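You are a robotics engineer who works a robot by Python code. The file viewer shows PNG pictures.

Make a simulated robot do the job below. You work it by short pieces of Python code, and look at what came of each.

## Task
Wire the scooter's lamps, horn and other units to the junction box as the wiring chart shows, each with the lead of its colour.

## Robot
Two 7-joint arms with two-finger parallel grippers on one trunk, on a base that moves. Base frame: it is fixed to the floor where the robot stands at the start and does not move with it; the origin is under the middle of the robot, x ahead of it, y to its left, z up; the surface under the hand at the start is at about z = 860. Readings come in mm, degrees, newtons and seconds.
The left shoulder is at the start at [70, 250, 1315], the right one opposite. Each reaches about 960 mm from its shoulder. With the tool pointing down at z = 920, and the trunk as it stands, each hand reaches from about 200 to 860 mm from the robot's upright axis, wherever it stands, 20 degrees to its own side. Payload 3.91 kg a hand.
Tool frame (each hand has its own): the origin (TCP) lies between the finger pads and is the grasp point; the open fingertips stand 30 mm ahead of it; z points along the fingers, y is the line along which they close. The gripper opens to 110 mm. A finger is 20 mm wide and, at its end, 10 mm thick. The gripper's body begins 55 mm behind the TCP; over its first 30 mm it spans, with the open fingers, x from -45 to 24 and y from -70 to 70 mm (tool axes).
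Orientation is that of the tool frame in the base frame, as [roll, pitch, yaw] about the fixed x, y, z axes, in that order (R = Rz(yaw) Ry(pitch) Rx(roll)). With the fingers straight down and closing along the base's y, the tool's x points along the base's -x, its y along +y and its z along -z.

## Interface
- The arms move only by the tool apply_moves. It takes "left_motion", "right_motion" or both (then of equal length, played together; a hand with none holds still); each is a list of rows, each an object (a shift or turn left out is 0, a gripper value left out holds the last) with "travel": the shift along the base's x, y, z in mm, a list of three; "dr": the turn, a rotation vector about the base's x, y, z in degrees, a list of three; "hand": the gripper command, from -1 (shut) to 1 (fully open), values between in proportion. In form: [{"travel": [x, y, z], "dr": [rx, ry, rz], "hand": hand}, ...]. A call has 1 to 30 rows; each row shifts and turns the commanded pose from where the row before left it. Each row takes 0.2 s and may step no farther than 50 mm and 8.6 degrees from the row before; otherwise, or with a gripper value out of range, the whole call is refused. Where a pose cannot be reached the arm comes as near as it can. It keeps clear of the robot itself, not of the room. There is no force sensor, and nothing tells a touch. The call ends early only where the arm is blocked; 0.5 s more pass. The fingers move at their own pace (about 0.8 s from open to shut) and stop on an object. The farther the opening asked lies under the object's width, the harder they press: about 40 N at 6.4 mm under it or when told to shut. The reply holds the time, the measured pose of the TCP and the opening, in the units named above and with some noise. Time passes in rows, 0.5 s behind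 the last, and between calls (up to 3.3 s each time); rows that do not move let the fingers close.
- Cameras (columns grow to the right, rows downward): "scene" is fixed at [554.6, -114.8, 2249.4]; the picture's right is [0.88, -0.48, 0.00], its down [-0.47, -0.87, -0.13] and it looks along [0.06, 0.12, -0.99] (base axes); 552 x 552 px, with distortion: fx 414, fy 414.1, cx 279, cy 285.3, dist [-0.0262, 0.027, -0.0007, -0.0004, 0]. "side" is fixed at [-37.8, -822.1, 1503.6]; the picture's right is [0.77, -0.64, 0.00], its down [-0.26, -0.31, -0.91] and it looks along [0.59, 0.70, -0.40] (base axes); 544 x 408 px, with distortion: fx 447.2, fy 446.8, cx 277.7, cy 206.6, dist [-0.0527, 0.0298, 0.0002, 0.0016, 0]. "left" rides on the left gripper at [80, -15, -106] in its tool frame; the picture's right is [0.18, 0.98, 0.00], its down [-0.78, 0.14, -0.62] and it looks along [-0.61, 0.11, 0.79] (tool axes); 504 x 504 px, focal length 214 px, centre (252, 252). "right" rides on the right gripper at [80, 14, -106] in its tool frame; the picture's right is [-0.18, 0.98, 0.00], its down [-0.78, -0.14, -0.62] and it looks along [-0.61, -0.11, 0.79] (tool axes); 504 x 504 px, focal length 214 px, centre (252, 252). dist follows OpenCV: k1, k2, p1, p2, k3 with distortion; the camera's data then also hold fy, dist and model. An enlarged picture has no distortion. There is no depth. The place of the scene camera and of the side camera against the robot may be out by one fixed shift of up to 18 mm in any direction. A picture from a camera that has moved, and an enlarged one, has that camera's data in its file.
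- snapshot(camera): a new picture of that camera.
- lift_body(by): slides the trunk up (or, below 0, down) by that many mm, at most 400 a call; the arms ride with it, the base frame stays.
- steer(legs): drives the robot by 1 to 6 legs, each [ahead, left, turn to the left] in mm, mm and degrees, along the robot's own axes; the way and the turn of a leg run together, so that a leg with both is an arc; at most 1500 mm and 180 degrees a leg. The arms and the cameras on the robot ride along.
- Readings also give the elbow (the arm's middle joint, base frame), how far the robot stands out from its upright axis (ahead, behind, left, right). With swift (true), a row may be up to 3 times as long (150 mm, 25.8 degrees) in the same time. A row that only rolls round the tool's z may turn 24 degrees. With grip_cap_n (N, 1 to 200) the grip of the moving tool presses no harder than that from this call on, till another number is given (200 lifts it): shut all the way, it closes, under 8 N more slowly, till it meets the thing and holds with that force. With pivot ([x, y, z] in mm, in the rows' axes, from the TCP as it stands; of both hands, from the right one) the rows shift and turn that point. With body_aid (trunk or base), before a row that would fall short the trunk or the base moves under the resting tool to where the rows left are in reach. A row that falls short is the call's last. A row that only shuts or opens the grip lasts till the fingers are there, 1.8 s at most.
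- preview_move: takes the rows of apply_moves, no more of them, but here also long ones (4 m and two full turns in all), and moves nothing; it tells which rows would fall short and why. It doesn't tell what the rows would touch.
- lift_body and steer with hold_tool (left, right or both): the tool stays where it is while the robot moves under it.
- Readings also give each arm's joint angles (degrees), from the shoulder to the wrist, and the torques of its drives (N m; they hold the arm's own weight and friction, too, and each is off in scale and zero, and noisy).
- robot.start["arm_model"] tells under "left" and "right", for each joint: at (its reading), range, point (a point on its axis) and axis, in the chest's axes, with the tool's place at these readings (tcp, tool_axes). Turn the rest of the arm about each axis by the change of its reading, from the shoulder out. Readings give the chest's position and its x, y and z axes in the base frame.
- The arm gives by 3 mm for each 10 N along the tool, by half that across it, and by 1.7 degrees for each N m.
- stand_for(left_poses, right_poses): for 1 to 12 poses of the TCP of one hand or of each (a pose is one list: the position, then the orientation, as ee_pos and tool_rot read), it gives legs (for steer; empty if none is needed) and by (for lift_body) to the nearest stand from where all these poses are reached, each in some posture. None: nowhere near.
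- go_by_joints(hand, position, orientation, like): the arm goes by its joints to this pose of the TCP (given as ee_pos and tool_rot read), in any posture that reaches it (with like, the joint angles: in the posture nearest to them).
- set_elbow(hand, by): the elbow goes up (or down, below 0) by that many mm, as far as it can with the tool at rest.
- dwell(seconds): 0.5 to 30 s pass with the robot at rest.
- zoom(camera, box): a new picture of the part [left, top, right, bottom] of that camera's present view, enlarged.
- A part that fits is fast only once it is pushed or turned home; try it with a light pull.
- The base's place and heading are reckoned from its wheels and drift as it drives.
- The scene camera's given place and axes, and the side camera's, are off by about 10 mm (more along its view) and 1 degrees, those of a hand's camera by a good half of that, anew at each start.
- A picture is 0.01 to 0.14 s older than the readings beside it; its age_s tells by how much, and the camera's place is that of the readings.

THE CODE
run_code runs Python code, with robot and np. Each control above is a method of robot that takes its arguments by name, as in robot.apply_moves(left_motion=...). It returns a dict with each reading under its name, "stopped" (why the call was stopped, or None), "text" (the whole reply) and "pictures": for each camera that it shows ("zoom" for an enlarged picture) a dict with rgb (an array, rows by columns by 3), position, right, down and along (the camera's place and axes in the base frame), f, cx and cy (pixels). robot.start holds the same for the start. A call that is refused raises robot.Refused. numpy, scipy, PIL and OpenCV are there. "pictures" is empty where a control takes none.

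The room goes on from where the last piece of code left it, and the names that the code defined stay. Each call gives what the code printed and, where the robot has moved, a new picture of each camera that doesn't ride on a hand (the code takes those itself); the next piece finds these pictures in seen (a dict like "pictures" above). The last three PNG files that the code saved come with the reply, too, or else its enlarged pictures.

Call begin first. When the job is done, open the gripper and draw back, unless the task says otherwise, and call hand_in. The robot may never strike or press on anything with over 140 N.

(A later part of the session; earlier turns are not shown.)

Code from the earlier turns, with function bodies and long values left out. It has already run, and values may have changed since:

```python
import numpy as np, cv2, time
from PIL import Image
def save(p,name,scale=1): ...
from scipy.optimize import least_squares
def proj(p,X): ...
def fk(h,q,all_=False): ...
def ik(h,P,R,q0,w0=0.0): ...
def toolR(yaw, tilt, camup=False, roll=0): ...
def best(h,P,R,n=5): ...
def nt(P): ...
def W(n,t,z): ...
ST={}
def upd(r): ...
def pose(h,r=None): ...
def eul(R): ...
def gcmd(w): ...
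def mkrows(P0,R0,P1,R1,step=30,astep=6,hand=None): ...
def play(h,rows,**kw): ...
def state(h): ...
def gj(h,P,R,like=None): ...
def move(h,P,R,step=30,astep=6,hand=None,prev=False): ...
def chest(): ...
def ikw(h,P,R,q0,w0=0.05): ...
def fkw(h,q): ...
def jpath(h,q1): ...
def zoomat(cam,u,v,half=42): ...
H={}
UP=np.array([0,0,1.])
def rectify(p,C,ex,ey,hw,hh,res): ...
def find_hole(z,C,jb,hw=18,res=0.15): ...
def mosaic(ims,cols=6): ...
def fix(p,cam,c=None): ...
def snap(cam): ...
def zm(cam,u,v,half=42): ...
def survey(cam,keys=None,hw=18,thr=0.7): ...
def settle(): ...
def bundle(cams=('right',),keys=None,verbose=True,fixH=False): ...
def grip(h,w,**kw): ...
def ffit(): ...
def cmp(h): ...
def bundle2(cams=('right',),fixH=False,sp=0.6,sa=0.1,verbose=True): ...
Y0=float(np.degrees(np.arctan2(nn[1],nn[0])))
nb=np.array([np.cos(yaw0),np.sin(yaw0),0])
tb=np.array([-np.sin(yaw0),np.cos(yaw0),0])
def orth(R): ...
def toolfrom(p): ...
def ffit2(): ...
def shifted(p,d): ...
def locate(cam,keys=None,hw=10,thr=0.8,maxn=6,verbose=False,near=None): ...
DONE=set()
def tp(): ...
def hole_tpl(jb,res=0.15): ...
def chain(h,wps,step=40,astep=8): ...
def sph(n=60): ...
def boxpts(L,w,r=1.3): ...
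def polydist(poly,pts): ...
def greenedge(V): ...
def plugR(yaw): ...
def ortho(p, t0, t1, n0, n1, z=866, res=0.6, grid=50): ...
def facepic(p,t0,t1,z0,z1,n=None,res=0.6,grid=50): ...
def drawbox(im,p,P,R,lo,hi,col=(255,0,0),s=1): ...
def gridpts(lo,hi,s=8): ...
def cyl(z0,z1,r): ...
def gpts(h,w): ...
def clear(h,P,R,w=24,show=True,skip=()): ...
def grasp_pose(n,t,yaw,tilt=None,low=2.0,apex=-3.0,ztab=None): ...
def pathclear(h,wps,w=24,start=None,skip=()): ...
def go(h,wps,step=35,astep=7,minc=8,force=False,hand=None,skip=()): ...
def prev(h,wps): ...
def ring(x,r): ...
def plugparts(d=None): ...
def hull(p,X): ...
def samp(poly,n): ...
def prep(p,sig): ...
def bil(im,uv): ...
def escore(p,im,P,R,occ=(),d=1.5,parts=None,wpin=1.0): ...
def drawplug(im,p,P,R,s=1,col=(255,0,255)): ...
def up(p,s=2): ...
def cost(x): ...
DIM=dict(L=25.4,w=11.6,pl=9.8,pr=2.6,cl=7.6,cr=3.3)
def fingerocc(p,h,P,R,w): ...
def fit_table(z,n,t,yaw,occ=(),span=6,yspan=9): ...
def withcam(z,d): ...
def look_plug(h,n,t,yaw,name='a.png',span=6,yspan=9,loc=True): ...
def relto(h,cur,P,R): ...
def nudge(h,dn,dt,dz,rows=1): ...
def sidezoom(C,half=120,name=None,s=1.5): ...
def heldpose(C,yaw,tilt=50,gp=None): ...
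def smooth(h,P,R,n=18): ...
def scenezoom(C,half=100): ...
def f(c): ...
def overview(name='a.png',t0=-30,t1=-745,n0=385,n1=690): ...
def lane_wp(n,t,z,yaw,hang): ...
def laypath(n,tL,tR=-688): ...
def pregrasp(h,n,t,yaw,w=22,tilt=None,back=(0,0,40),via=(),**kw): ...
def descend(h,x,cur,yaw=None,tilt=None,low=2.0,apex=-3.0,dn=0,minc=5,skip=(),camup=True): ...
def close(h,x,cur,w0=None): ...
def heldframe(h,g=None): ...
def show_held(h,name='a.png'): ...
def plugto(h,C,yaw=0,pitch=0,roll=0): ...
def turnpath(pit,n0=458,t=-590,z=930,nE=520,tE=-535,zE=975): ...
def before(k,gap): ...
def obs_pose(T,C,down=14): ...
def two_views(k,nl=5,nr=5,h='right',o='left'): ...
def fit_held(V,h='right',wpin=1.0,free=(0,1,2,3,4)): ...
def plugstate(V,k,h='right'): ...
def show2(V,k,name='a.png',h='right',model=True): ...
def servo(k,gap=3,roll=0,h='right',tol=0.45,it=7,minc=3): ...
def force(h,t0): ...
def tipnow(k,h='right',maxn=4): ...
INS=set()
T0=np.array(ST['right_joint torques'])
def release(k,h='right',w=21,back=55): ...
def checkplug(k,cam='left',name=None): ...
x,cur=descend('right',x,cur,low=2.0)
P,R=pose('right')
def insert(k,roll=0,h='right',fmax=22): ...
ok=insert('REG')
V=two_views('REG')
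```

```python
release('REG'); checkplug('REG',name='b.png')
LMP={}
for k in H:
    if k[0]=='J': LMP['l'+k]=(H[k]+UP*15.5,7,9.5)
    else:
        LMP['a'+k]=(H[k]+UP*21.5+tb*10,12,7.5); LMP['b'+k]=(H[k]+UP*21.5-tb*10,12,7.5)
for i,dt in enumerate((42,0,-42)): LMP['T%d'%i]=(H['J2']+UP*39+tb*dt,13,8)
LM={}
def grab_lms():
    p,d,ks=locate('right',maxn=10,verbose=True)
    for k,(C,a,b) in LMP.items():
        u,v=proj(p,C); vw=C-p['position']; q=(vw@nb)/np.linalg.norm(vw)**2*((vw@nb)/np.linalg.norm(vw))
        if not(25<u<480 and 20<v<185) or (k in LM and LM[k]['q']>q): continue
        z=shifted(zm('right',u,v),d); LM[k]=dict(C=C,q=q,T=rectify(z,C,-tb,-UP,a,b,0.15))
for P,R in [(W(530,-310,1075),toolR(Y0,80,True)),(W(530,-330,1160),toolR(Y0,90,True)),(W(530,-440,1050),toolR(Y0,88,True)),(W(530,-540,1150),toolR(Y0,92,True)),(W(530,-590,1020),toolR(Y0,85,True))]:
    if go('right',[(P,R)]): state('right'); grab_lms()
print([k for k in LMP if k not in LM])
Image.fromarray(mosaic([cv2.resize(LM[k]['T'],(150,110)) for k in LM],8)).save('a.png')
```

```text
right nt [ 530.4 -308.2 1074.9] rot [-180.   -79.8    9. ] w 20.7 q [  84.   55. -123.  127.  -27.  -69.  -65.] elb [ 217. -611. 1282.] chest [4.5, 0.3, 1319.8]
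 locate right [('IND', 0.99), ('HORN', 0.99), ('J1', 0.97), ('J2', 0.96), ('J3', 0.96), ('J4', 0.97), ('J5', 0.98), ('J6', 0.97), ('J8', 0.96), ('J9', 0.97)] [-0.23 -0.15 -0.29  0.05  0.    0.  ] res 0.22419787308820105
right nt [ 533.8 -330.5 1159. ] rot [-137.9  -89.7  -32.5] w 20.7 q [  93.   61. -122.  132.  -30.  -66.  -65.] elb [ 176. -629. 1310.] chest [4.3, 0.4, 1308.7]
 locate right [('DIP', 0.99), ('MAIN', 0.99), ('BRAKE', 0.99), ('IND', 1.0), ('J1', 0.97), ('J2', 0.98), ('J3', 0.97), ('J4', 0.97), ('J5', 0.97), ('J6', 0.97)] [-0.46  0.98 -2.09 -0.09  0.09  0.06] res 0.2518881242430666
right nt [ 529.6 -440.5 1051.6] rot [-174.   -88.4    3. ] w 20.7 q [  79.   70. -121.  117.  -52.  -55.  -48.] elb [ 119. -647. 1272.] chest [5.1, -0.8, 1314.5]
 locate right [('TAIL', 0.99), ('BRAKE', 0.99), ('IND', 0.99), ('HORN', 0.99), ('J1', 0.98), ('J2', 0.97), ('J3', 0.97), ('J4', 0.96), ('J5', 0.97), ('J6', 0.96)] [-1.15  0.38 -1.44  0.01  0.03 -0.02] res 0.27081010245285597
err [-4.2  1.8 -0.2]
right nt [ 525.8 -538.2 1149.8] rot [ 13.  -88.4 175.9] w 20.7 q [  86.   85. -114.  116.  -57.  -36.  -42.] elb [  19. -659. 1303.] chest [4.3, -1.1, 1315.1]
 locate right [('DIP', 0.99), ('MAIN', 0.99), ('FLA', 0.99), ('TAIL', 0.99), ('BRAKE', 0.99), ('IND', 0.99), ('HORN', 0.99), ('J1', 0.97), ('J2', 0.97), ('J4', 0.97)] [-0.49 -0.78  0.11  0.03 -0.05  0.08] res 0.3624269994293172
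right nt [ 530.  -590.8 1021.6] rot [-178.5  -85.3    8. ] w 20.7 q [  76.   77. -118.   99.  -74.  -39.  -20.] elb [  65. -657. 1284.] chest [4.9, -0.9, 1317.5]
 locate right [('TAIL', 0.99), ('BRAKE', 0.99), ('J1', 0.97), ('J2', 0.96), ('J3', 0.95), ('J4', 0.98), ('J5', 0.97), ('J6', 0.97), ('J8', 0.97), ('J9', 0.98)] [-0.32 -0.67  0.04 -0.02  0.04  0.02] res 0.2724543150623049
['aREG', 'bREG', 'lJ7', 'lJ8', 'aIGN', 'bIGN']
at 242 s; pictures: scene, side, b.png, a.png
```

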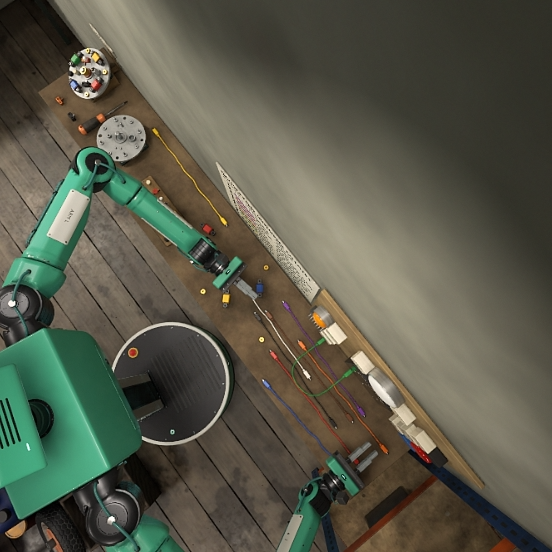

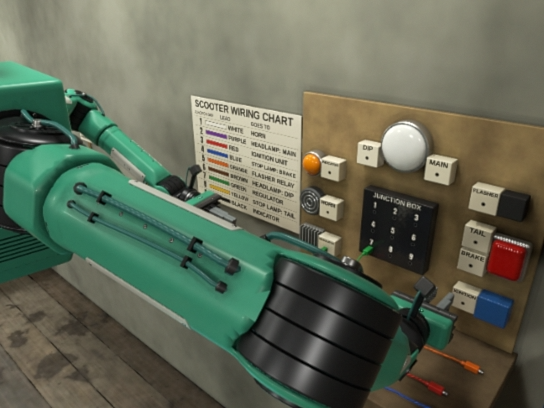

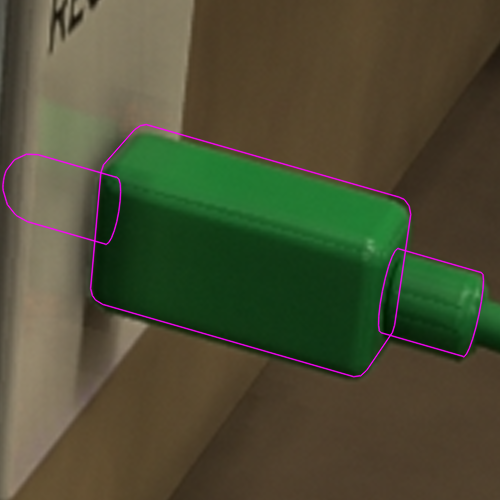

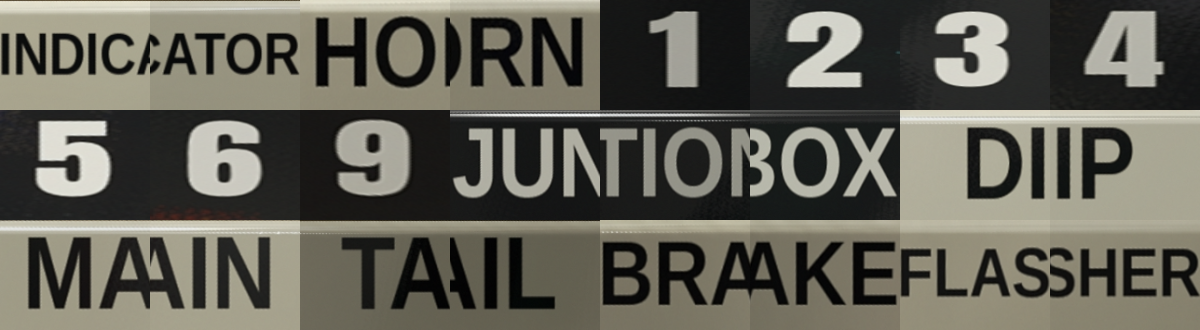

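```python
if go('right',[(W(570,-540,975),toolR(Y0,80,True))]): state('right'); grab_lms()
print([k for k in LMP if k not in LM])
def find_lm(z,k,hw=6,res=0.15):
    L_=LM[k]; T=L_['T'].astype(np.float32).mean(2)[9:-2,2:-2]; a=(L_['T'].shape[1]-1)/2*res; b=(L_['T'].shape[0]-1)/2*res
    m_=int(hw/res); a0,b0=LMP[k][1:]
    im=rectify(z,L_['C'],-tb,-UP,a0+m_*res,b0+m_*res,res).astype(np.float32).mean(2)
    m=cv2.matchTemplate(cv2.GaussianBlur(im,(0,0),1.5),cv2.GaussianBlur(T,(0,0),2.),cv2.TM_CCOEFF_NORMED)
    j,i=np.unravel_index(np.argmax(m),m.shape); sc=m[j,i]
    if not(0<i<m.shape[1]-1 and 0<j<m.shape[0]-1): return L_['C'],0.
    di=0.5*(m[j,i-1]-m[j,i+1])/(m[j,i-1]-2*m[j,i]+m[j,i+1]); dj=0.5*(m[j-1,i]-m[j+1,i])/(m[j-1,i]-2*m[j,i]+m[j+1,i])
    return L_['C']-tb*(i+di-m_-2)*res-UP*(j+dj-m_-9)*res,float(sc)
def locate(cam,keys=None,hw=10,thr=0.8,maxn=6,verbose=False,near=None):
    p=snap(cam); Wd,Hd=p['rgb'].shape[1],p['rgb'].shape[0]; ob=[]
    pos={k:H[k] for k in (keys if keys is not None else [k for k in H if k not in DONE])}; pos.update({k:LM[k]['C'] for k in LM})
    ks=list(pos); ref=near if near is not None else p['position']; ks.sort(key=lambda k:np.linalg.norm(pos[k]-ref)); tries=0
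    for k in ks:
        if len(ob)>=maxn or tries>maxn+8: break
        if (pos[k]-p['position'])@p['along']<30: continue
        u,v=proj(p,pos[k])
        if not(12<u<Wd-12 and 12<v<Hd-12): continue
        if cam in('left','right') and 50<u<470 and v>(280-(u-95)*0.12 if cam=='right' else 270+(u-120)*0.15): continue
        z=zm(cam,u,v,45 if cam=='side' else (42 if k in H or np.linalg.norm(pos[k]-p['position'])>130 else 65)); tries+=1
        if k in H: X,sc,_=find_hole(z,H[k],k[0]=='J',hw); good=sc>thr
        else: X,sc=find_lm(z,k,min(hw,7) if cam=='right' else hw); good=sc>0.82
        if good: ob.append((k,z,proj(z,X),sc))
    def f(d):
        res=[d[:3]/0.7,d[3:]/0.06]
        for k,z,uv,sc in ob: res.append((proj(shifted(z,d),pos[k])-uv)/(0.5 if k in H else 0.8))
        return np.concatenate(res)
    s=least_squares(f,np.zeros(6),loss='soft_l1',f_scale=2.)
    if verbose: print(' locate',cam,[(o[0],round(o[3],2)) for o in ob],s.x,'res',np.round(s.fun[6:],1))
    return shifted(p,s.x),s.x,[o[0] for o in ob]
_=locate('right',verbose=True,maxn=10); _=locate('left',verbose=True,maxn=10)
r=pregrasp('right',416,-266,88,via=[(W(480,-480,1030),toolR(Y0+30,50,True)),(W(420,-320,1000),toolR(Y0+85,50,True))])
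if r: x,cur=r
overview('b.png')
```

```text
right nt [ 570.3 -539.8  975.7] rot [-178.7  -80.1    7.9] w 20.7 q [  77.   68. -122.   96.  -60.  -40.  -30.] elb [ 131. -644. 1264.] chest [3.1, -0.9, 1313.6]
 locate right [('BRAKE', 0.99), ('J2', 0.95), ('J4', 0.94), ('J5', 0.96), ('J6', 0.96), ('J8', 0.97), ('J9', 0.94), ('IGN', 0.99)] [ 1.31  0.09  0.27 -0.06 -0.    0.02] res 0.4275073422816149
['aREG', 'bREG']
 locate right [('aBRAKE', 0.99), ('BRAKE', 0.99), ('bBRAKE', 0.93), ('lJ6', 1.0), ('J6', 0.96), ('lJ9', 1.0), ('J9', 0.94), ('aIGN', 0.99), ('bIGN', 0.99), ('lJ5', 1.0)] [ 1.14  0.06  0.19 -0.05 -0.04  0.02] res [-0.8  0.8 -0.7  0.2  1.2 -1.9  0.8  0.4  0.6  0.2  0.4 -0.   0.3 -0.  -0.3 -0.1 -0.5 -0.  -1.4 -0.3]
 locate left [('aHORN', 0.98), ('HORN', 0.99), ('bHORN', 0.98), ('lJ4', 0.97), ('lJ7', 0.96), ('lJ5', 0.96), ('lJ8', 0.96), ('lJ6', 0.95), ('lJ9', 0.93), ('aBRAKE', 0.83)] [ 0.75  0.7   0.06  0.06  0.   -0.03] res [ 0.7 -0.4 -3.1  0.2  0.6 -0.3  0.3  0.3  0.5 -0.1  0.2 -0.2  0.4 -0.2  0.1  0.4  0.2 -0.  -0.1  0.4]
right nt [ 418.6 -294.   930.8] rot [-179.9  -50.1   97.1] w 21.7 q [  79.   62. -117.  106.  -42.   37.  -95.] elb [ 172. -631. 1261.] chest [3.7, -1.2, 1311.4]
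plug [ 412.68 -265.98   93.84] score 60.3 tool [ 417.17 -295.61  931.4 ] loc [] [0. 0. 0.]
at 248 s; pictures: scene, side, a.png, b.png
```

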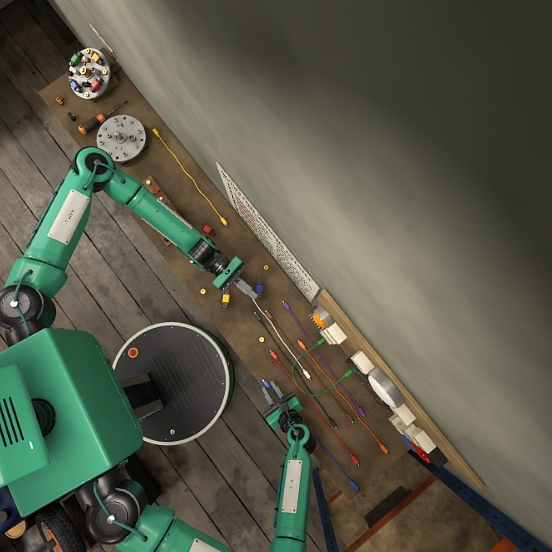

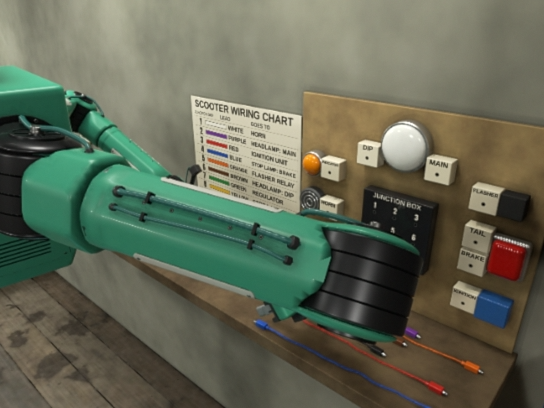

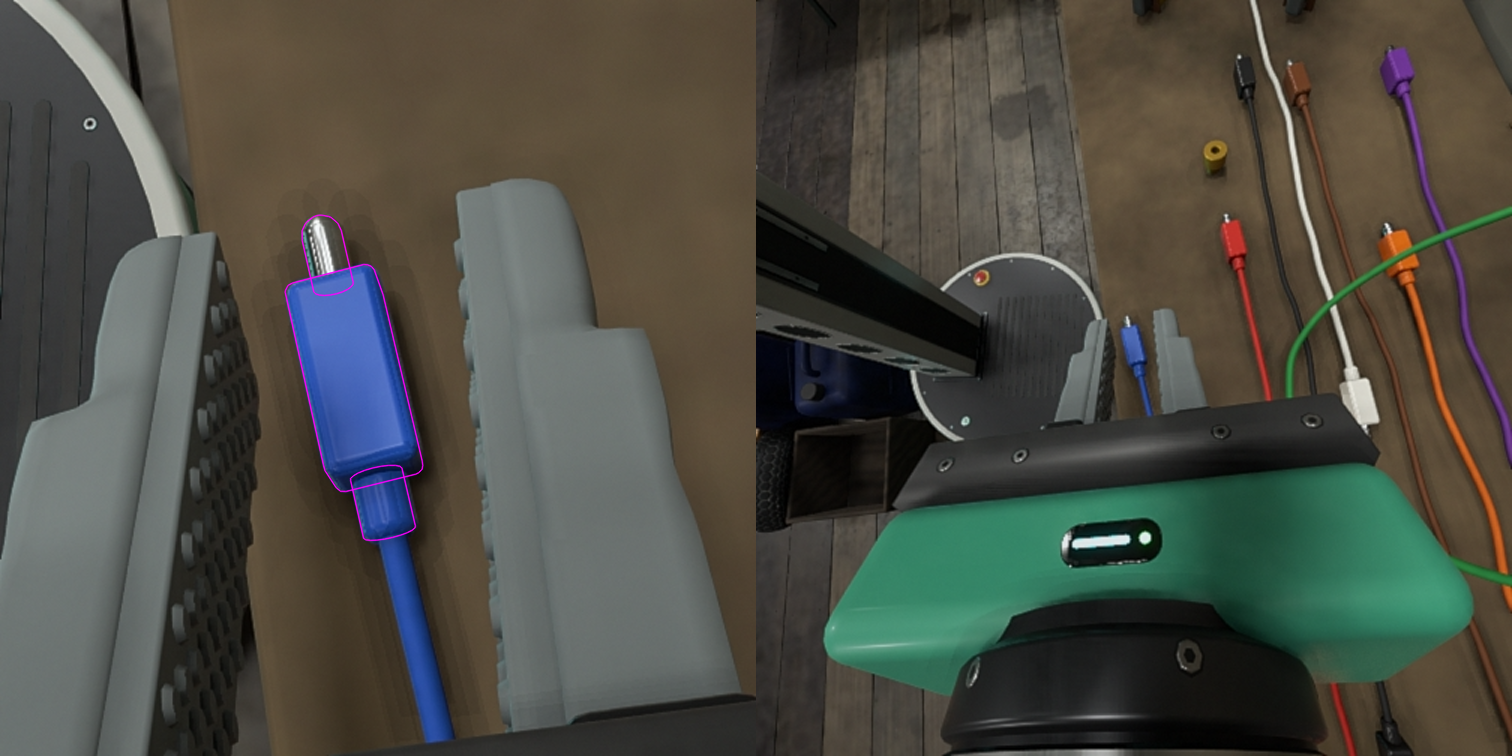

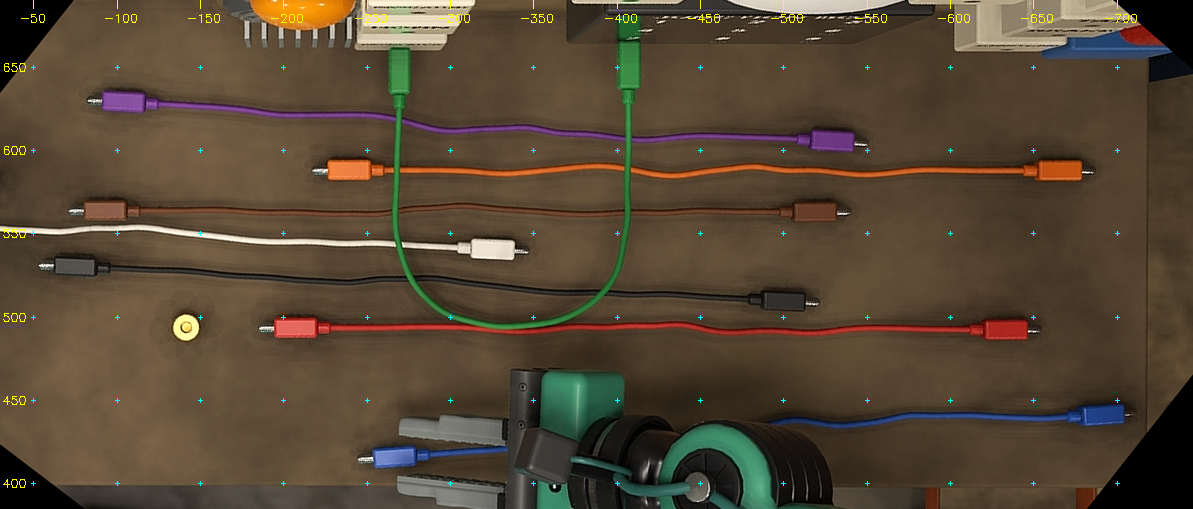

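```python
x,cur=descend('right',x,cur,low=2.0,apex=-3.5); close('right',x,cur); show_held('right','a.png')
P,R=pose('right')
print(go('right',[(P+W(5,-15,45),R),plugto('right',W(450,-335,1010),75),plugto('right',W(530,-380,1055),25),plugto('right',before('J4',18))],step=20)); state('right')
P,R=obs_pose(H['J4'],W(555,-50,1095),8); print(go('left',[(P,R)])); state('left')
V=two_views('J4'); fit_held(V); show2(V,'J4','b.png'); save(V['pl'],'c.png',1.5)
```

```text
plug [ 413.75 -267.18   93.69] score 58.4 tool [ 415.32 -286.53  900.1 ] loc [] [0. 0. 0.]
plug [ 413.72 -267.59   93.78] score 57.2 tool [ 414.03 -288.37  888.48] loc [] [0. 0. 0.]
plug [ 413.42 -266.53   93.44] score 53.1 tool [ 414.24 -286.94  890.5 ] loc [] [0. 0. 0.]
grasp err [-0.53 -0.39  0.75]
width 10.7
held [-5.04  0.   31.02 40.26  0.    0.  ]
True
right nt [ 587.6 -386.9 1071.6] rot [179.8 -50.4   9.2] w 10.7 q [  86.   62. -103.  116. -149.   48.   72.] elb [ 176. -633. 1289.] chest [3.5, -1.3, 1311.7]
True
left nt [ 562.1 -160.5 1016.6] rot [ -96.1  -89.7 -151.8] w 0.2 q [  58.   31.  -92.   97. -110.  -15.  -11.] elb [ 436.  373. 1120.] chest [3.9, -1.3, 1311.7]
held [-5.04  0.   31.02 40.26  0.    0.  ] -> [-5.6  -0.1  30.84 39.85  0.84  0.  ] 64.3
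tip [-21.63  -1.17   1.72] 0.59 0.11 loc ['J4', 'lJ4', 'lJ7', 'J1', 'J5'] ['J4', 'lJ4', 'lJ7', 'J1', 'J5']
at 259 s; pictures: scene, side, a.png, b.png, c.png
```

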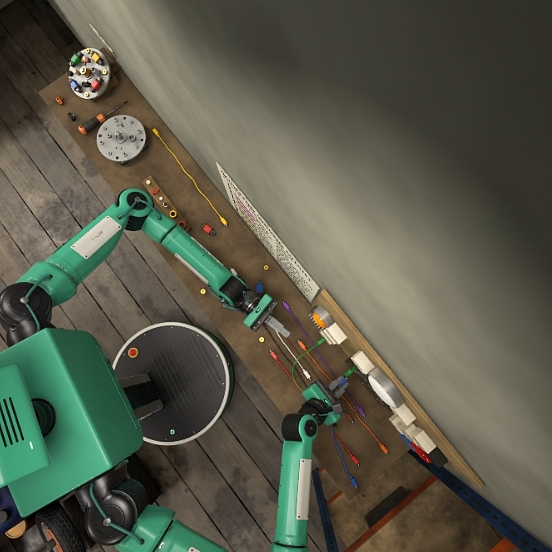

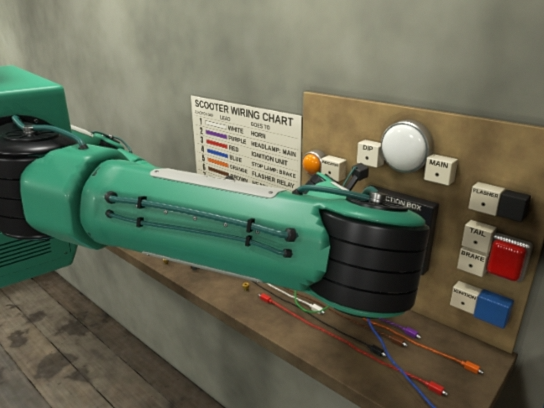

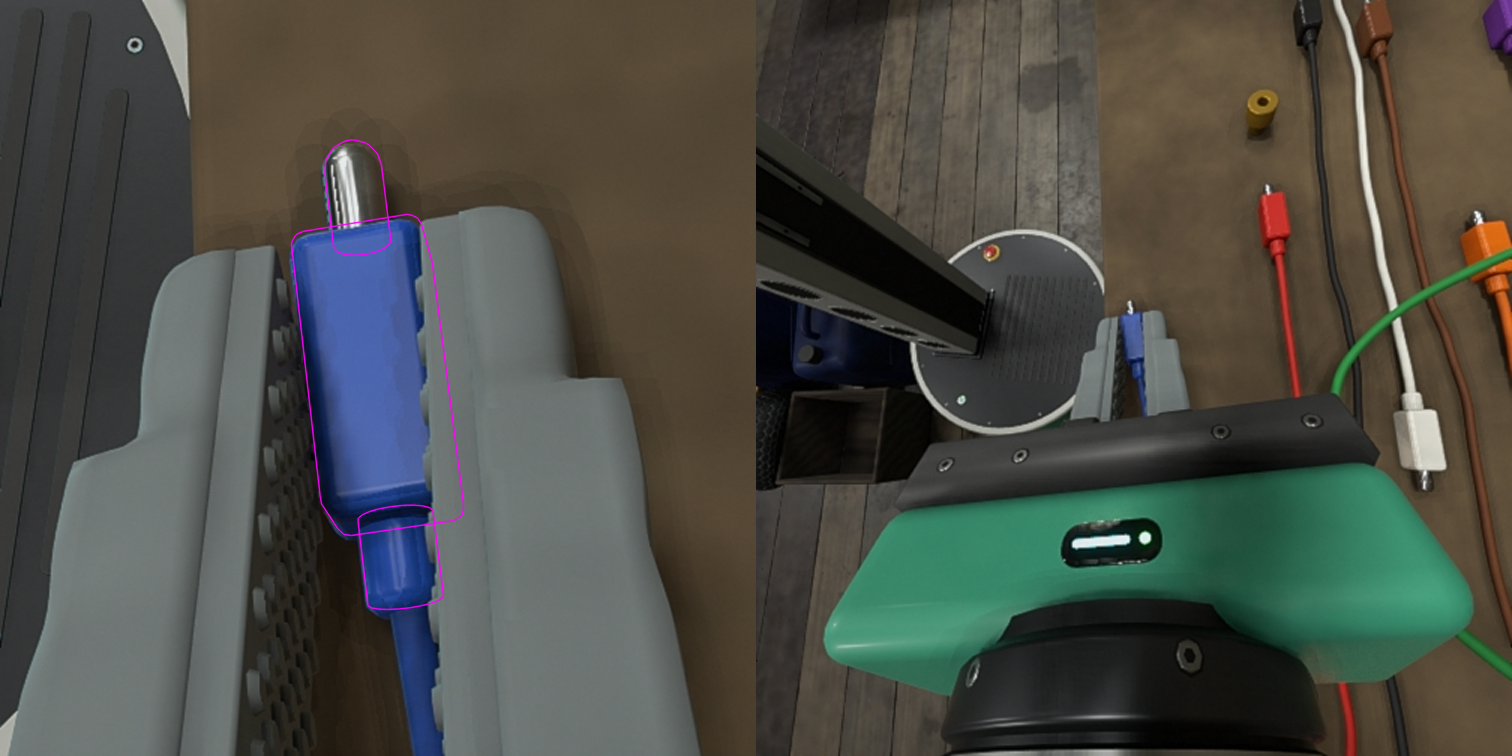

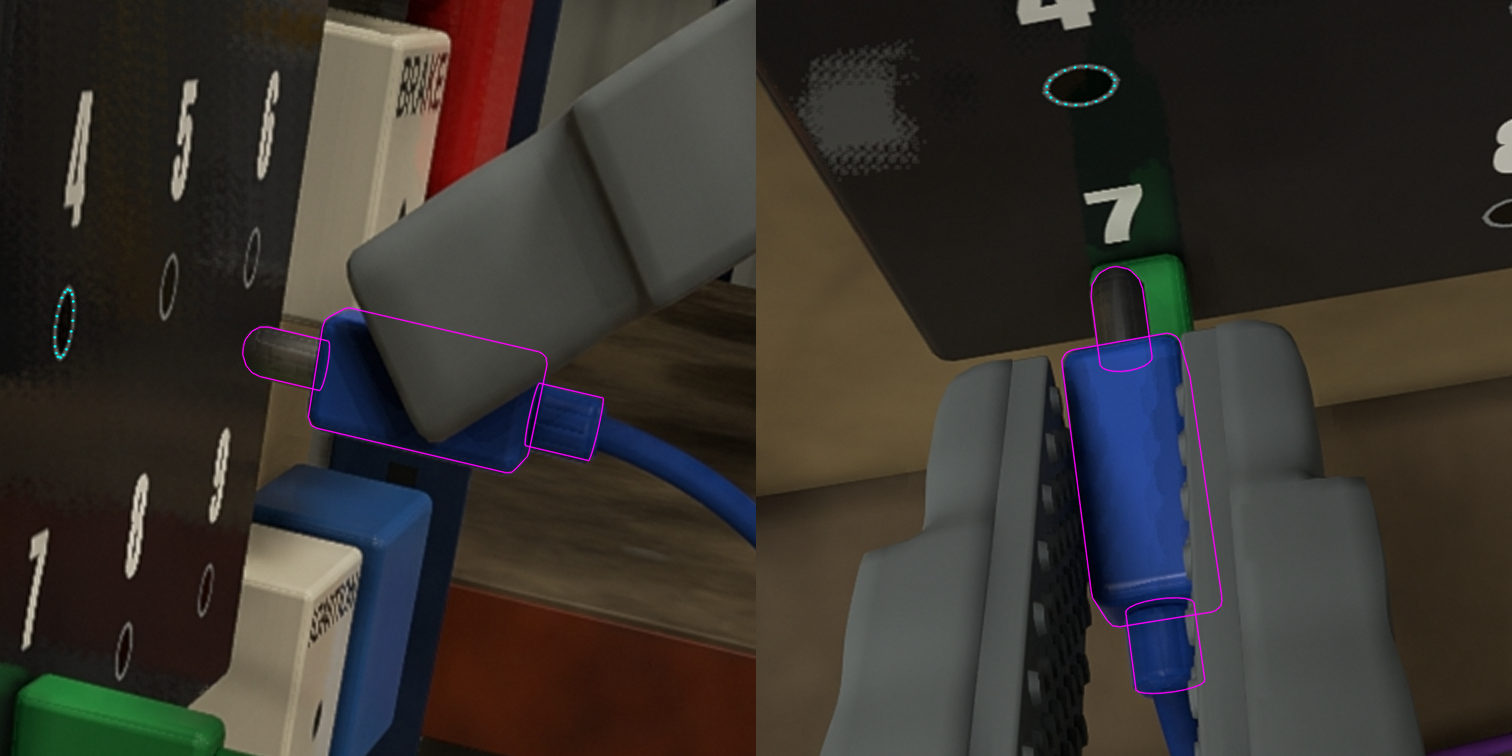

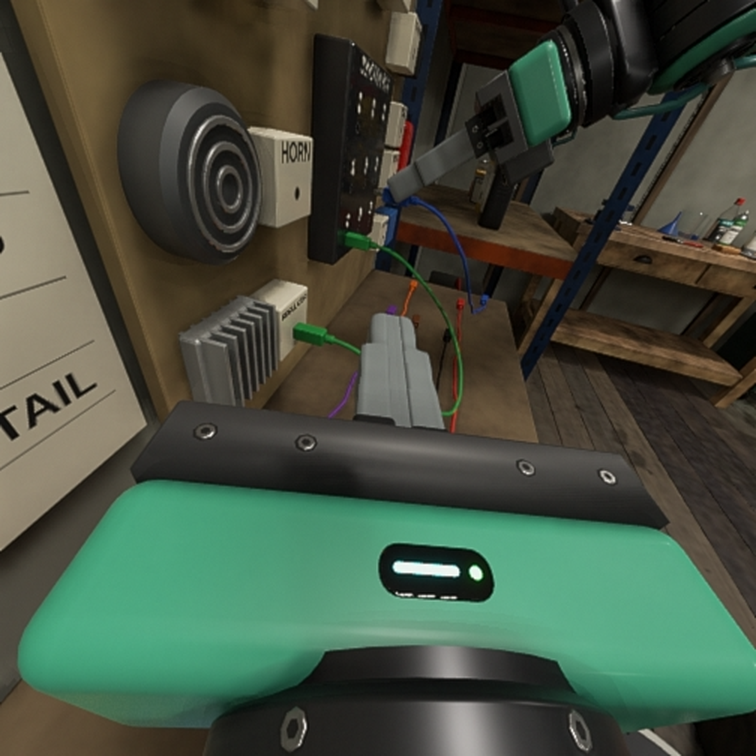

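```python
def finish(k,roll=0):
    ok=insert(k,roll); print('OK',ok); V=two_views(k); show2(V,k,'a.png')
    if ok: release(k); checkplug(k,name='b.png')
    return ok
finish('J4'); overview('c.png')
```

```text
servo [-21.91  -1.24   2.1 ] 0.58 0.13 ['J4', 'lJ4', 'lJ7', 'J1']
  servo [-2.42  0.42 -2.41] 0.05 -0.4 ['J4', 'lJ4', 'J1', 'J5']
  servo [-4.05  0.76 -0.58] 0.03 -0.38 ['J4', 'lJ4', 'J1', 'J5']
  near [-2.91 -0.25  0.07] ['J4', 'lJ4', 'J1', 'J5']
  near [ 0.2  -0.24  0.3 ] ['lJ4', 'J1', 'J5', 'lJ5']
  push [1.58 0.07 0.25] 0.2 -0.4 F [ 3.  -1.8 -0.6] 4
  push [3.62 0.1  0.06] 0.2 -0.6 F [ 4.9 -0.9 -0.7] 4
  push [4.49 0.1  0.07] 0.1 -0.7 F [ 7.9 -0.7 -0.9] 4
  push [5.68 0.15 0.25] 0.1 -0.9 F [13.  -0.5 -1.7] 4
  push [9.16 0.18 0.11] 0.1 -0.8 F [ 7.4 -1.4 -0.3] 4
  home [9.64 0.15 0.24] F [13.4 -2.1 -1. ]
  pull [9.67 0.15 0.23] F [-5.5 -2.6  2.3] back 7.6
  rest F [ 0.8 -2.   0.7]
OK True
tip [9.68 0.13 0.33] 0.09 -0.44 loc ['lJ4', 'lJ7', 'J1', 'lJ8', 'lJ1'] ['lJ4', 'J1', 'J5', 'lJ5', 'lJ8']
at 270 s; pictures: scene, side, a.png, b.png, c.png
```

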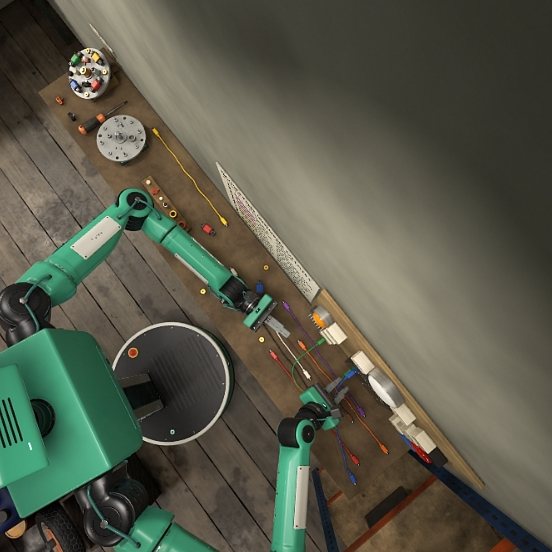

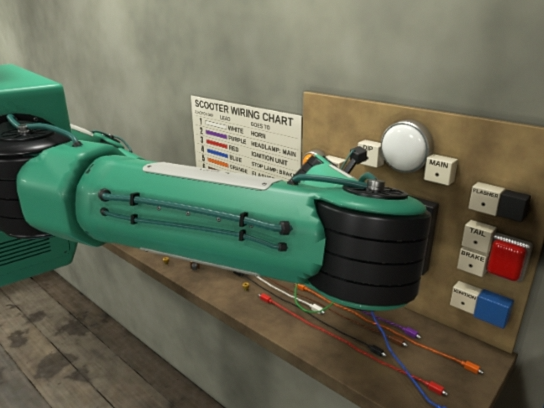

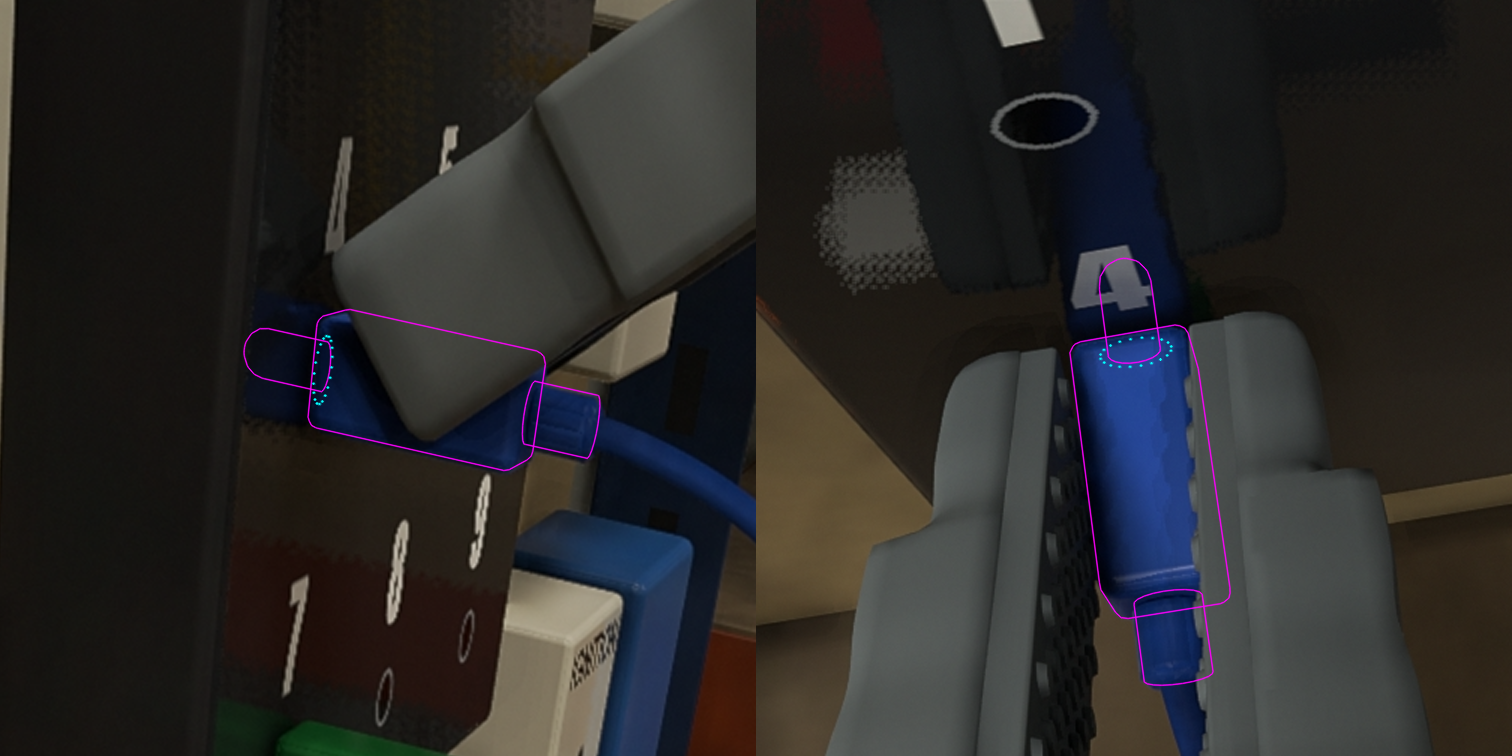

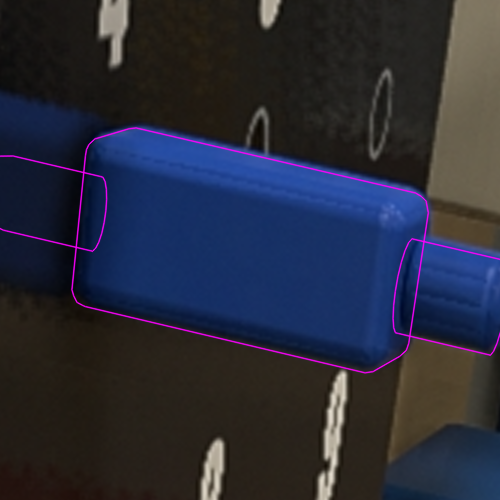

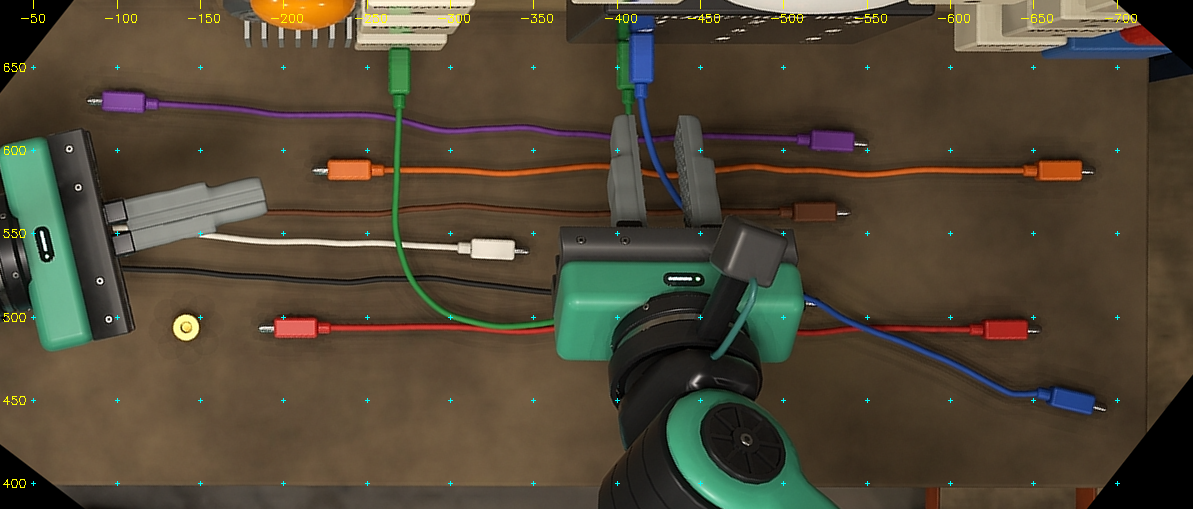

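```python
VIA_R=[(W(500,-560,1060),toolR(Y0,40,True)),(W(490,-610,1030),toolR(Y0-40,32,True)),(W(485,-610,990),toolR(Y0-75,42,True))]
r=pregrasp('right',492,-633,-88,via=VIA_R)
if r: x,cur=r
save(snap('left'),'b.png',1.5)
```

```text
right nt [ 490.9 -603.7  929.6] rot [180.  -49.5 -78.8] w 21.7 q [  76.   56. -111.   94. -142.   90.  133.] elb [ 207. -611. 1251.] chest [5.3, -1.3, 1314.6]
plug [ 493.16 -632.84  -88.42] score 46.3 tool [ 492.13 -605.1   932.54] loc [] [0. 0. 0.]
at 274 s; pictures: scene, side, a.png, b.png
```

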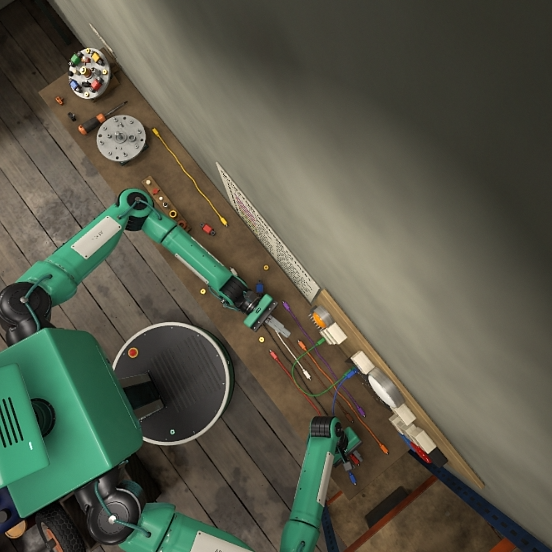

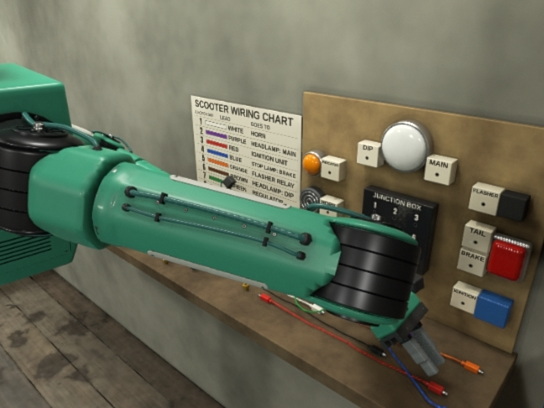

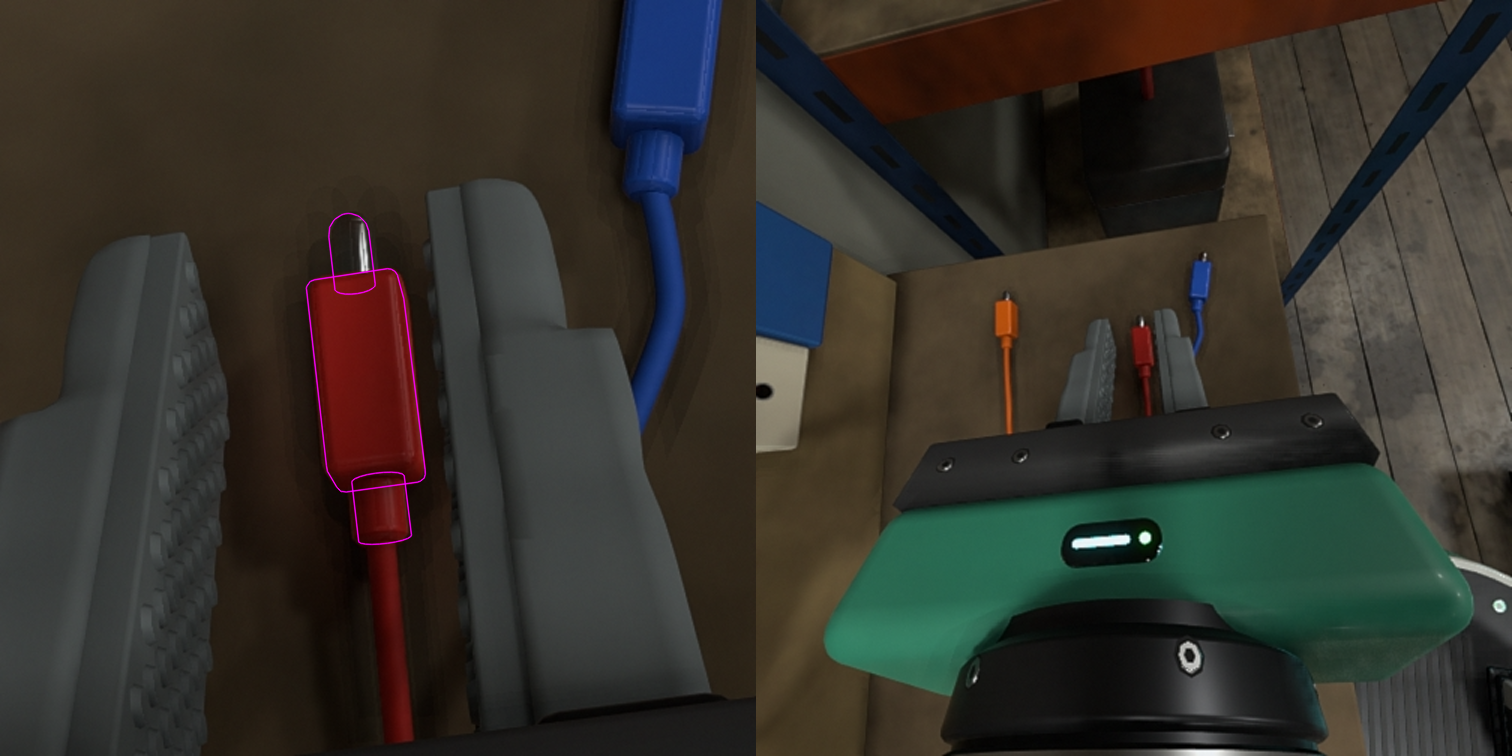

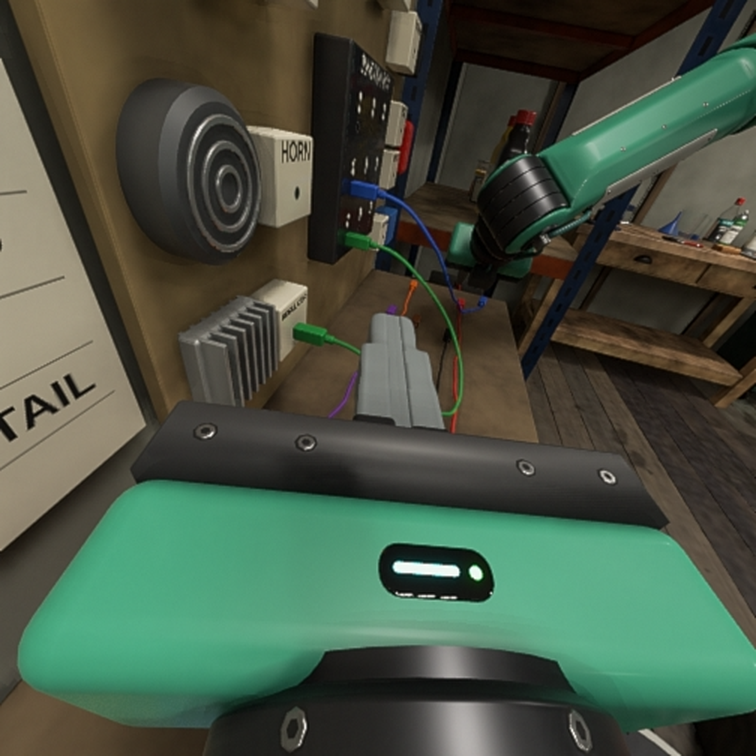

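```python
def descend(h,x,cur,yaw=None,tilt=None,low=2.0,apex=-3.5,dn=0,minc=5,skip=(),span=3):
    fy=yaw
    for i,hgt in enumerate((12,0,0,0)):
        yaw=x[2] if fy is None else fy
        Pg,Rg=grasp_pose(x[0]+dn,x[1],yaw,tilt,low,apex); e=nt(cur[0]-Pg)
        if i>=2 and np.abs(e[:2]).max()<1.4 and abs(e[2])<1.0: break
        if not go(h,[relto(h,cur,Pg+UP*hgt,Rg)],step=12 if i==0 else 7,minc=minc,skip=skip): return None
        x,cur=look_plug(h,*x,span=span if i<2 else 1.5,yspan=0,loc=False)
    Pg,Rg=grasp_pose(x[0]+dn,x[1],yaw,tilt,low,apex); print('grasp err',nt(cur[0]-Pg))
    return x,cur
x,cur=descend('right',x,cur); close('right',x,cur); show_held('right','a.png')
P,R=pose('right')
wps=[(P+W(5,0,25),R),plugto('right',W(530,-630,915),-65,-10),plugto('right',W(570,-620,945),-30,-15),plugto('right',before('IGN',18))]
print(go('right',wps,step=18)); state('right')
P,R=obs_pose(H['IGN'],W(520,-70,1100),10); print(go('left',[(P,R)])); state('left')
V=two_views('IGN'); fit_held(V); show2(V,'IGN','b.png'); save(V['pl'],'c.png',1.5)
```

```text
plug [ 489.9  -631.18  -89.71] score 46.3 tool [ 489.63 -610.48  901.63] loc [] [0. 0. 0.]
plug [ 491.35 -631.17  -89.89] score 46.8 tool [ 491.31 -610.45  888.73] loc [] [0. 0. 0.]
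plug [ 489.27 -631.45  -90.03] score 46.5 tool [ 489.04 -612.53  890.48] loc [] [0. 0. 0.]
grasp err [-0.24 -1.14  0.74]
width 10.5
held [-6.17  0.   29.84 39.94  0.    0.  ]
True
right nt [ 590.4 -607.   977.8] rot [-179.7  -50.2    9. ] w 10.6 q [  85.   69. -116.   88. -134.   12.   50.] elb [ 126. -644. 1296.] chest [5.0, -2.0, 1315.8]
True
left nt [ 521.6 -174.9 1013.6] rot [179.5 -85.3 -69.6] w 0.2 q [  48.   30.  -81.  101. -107.   -1.  -21.] elb [ 401.  377. 1082.] chest [5.4, -1.8, 1315.6]
held [-6.17  0.   29.84 39.94  0.    0.  ] -> [-6.68  0.03 30.45 40.53 -0.37  0.  ] 68.0
tip [-19.17  -2.53   0.49] -0.4 0.73 loc ['IGN', 'aIGN', 'BRAKE', 'bBRAKE', 'aBRAKE'] ['IGN', 'aIGN', 'bIGN', 'BRAKE', 'lJ9']
at 283 s; pictures: scene, side, a.png, b.png, c.png
```

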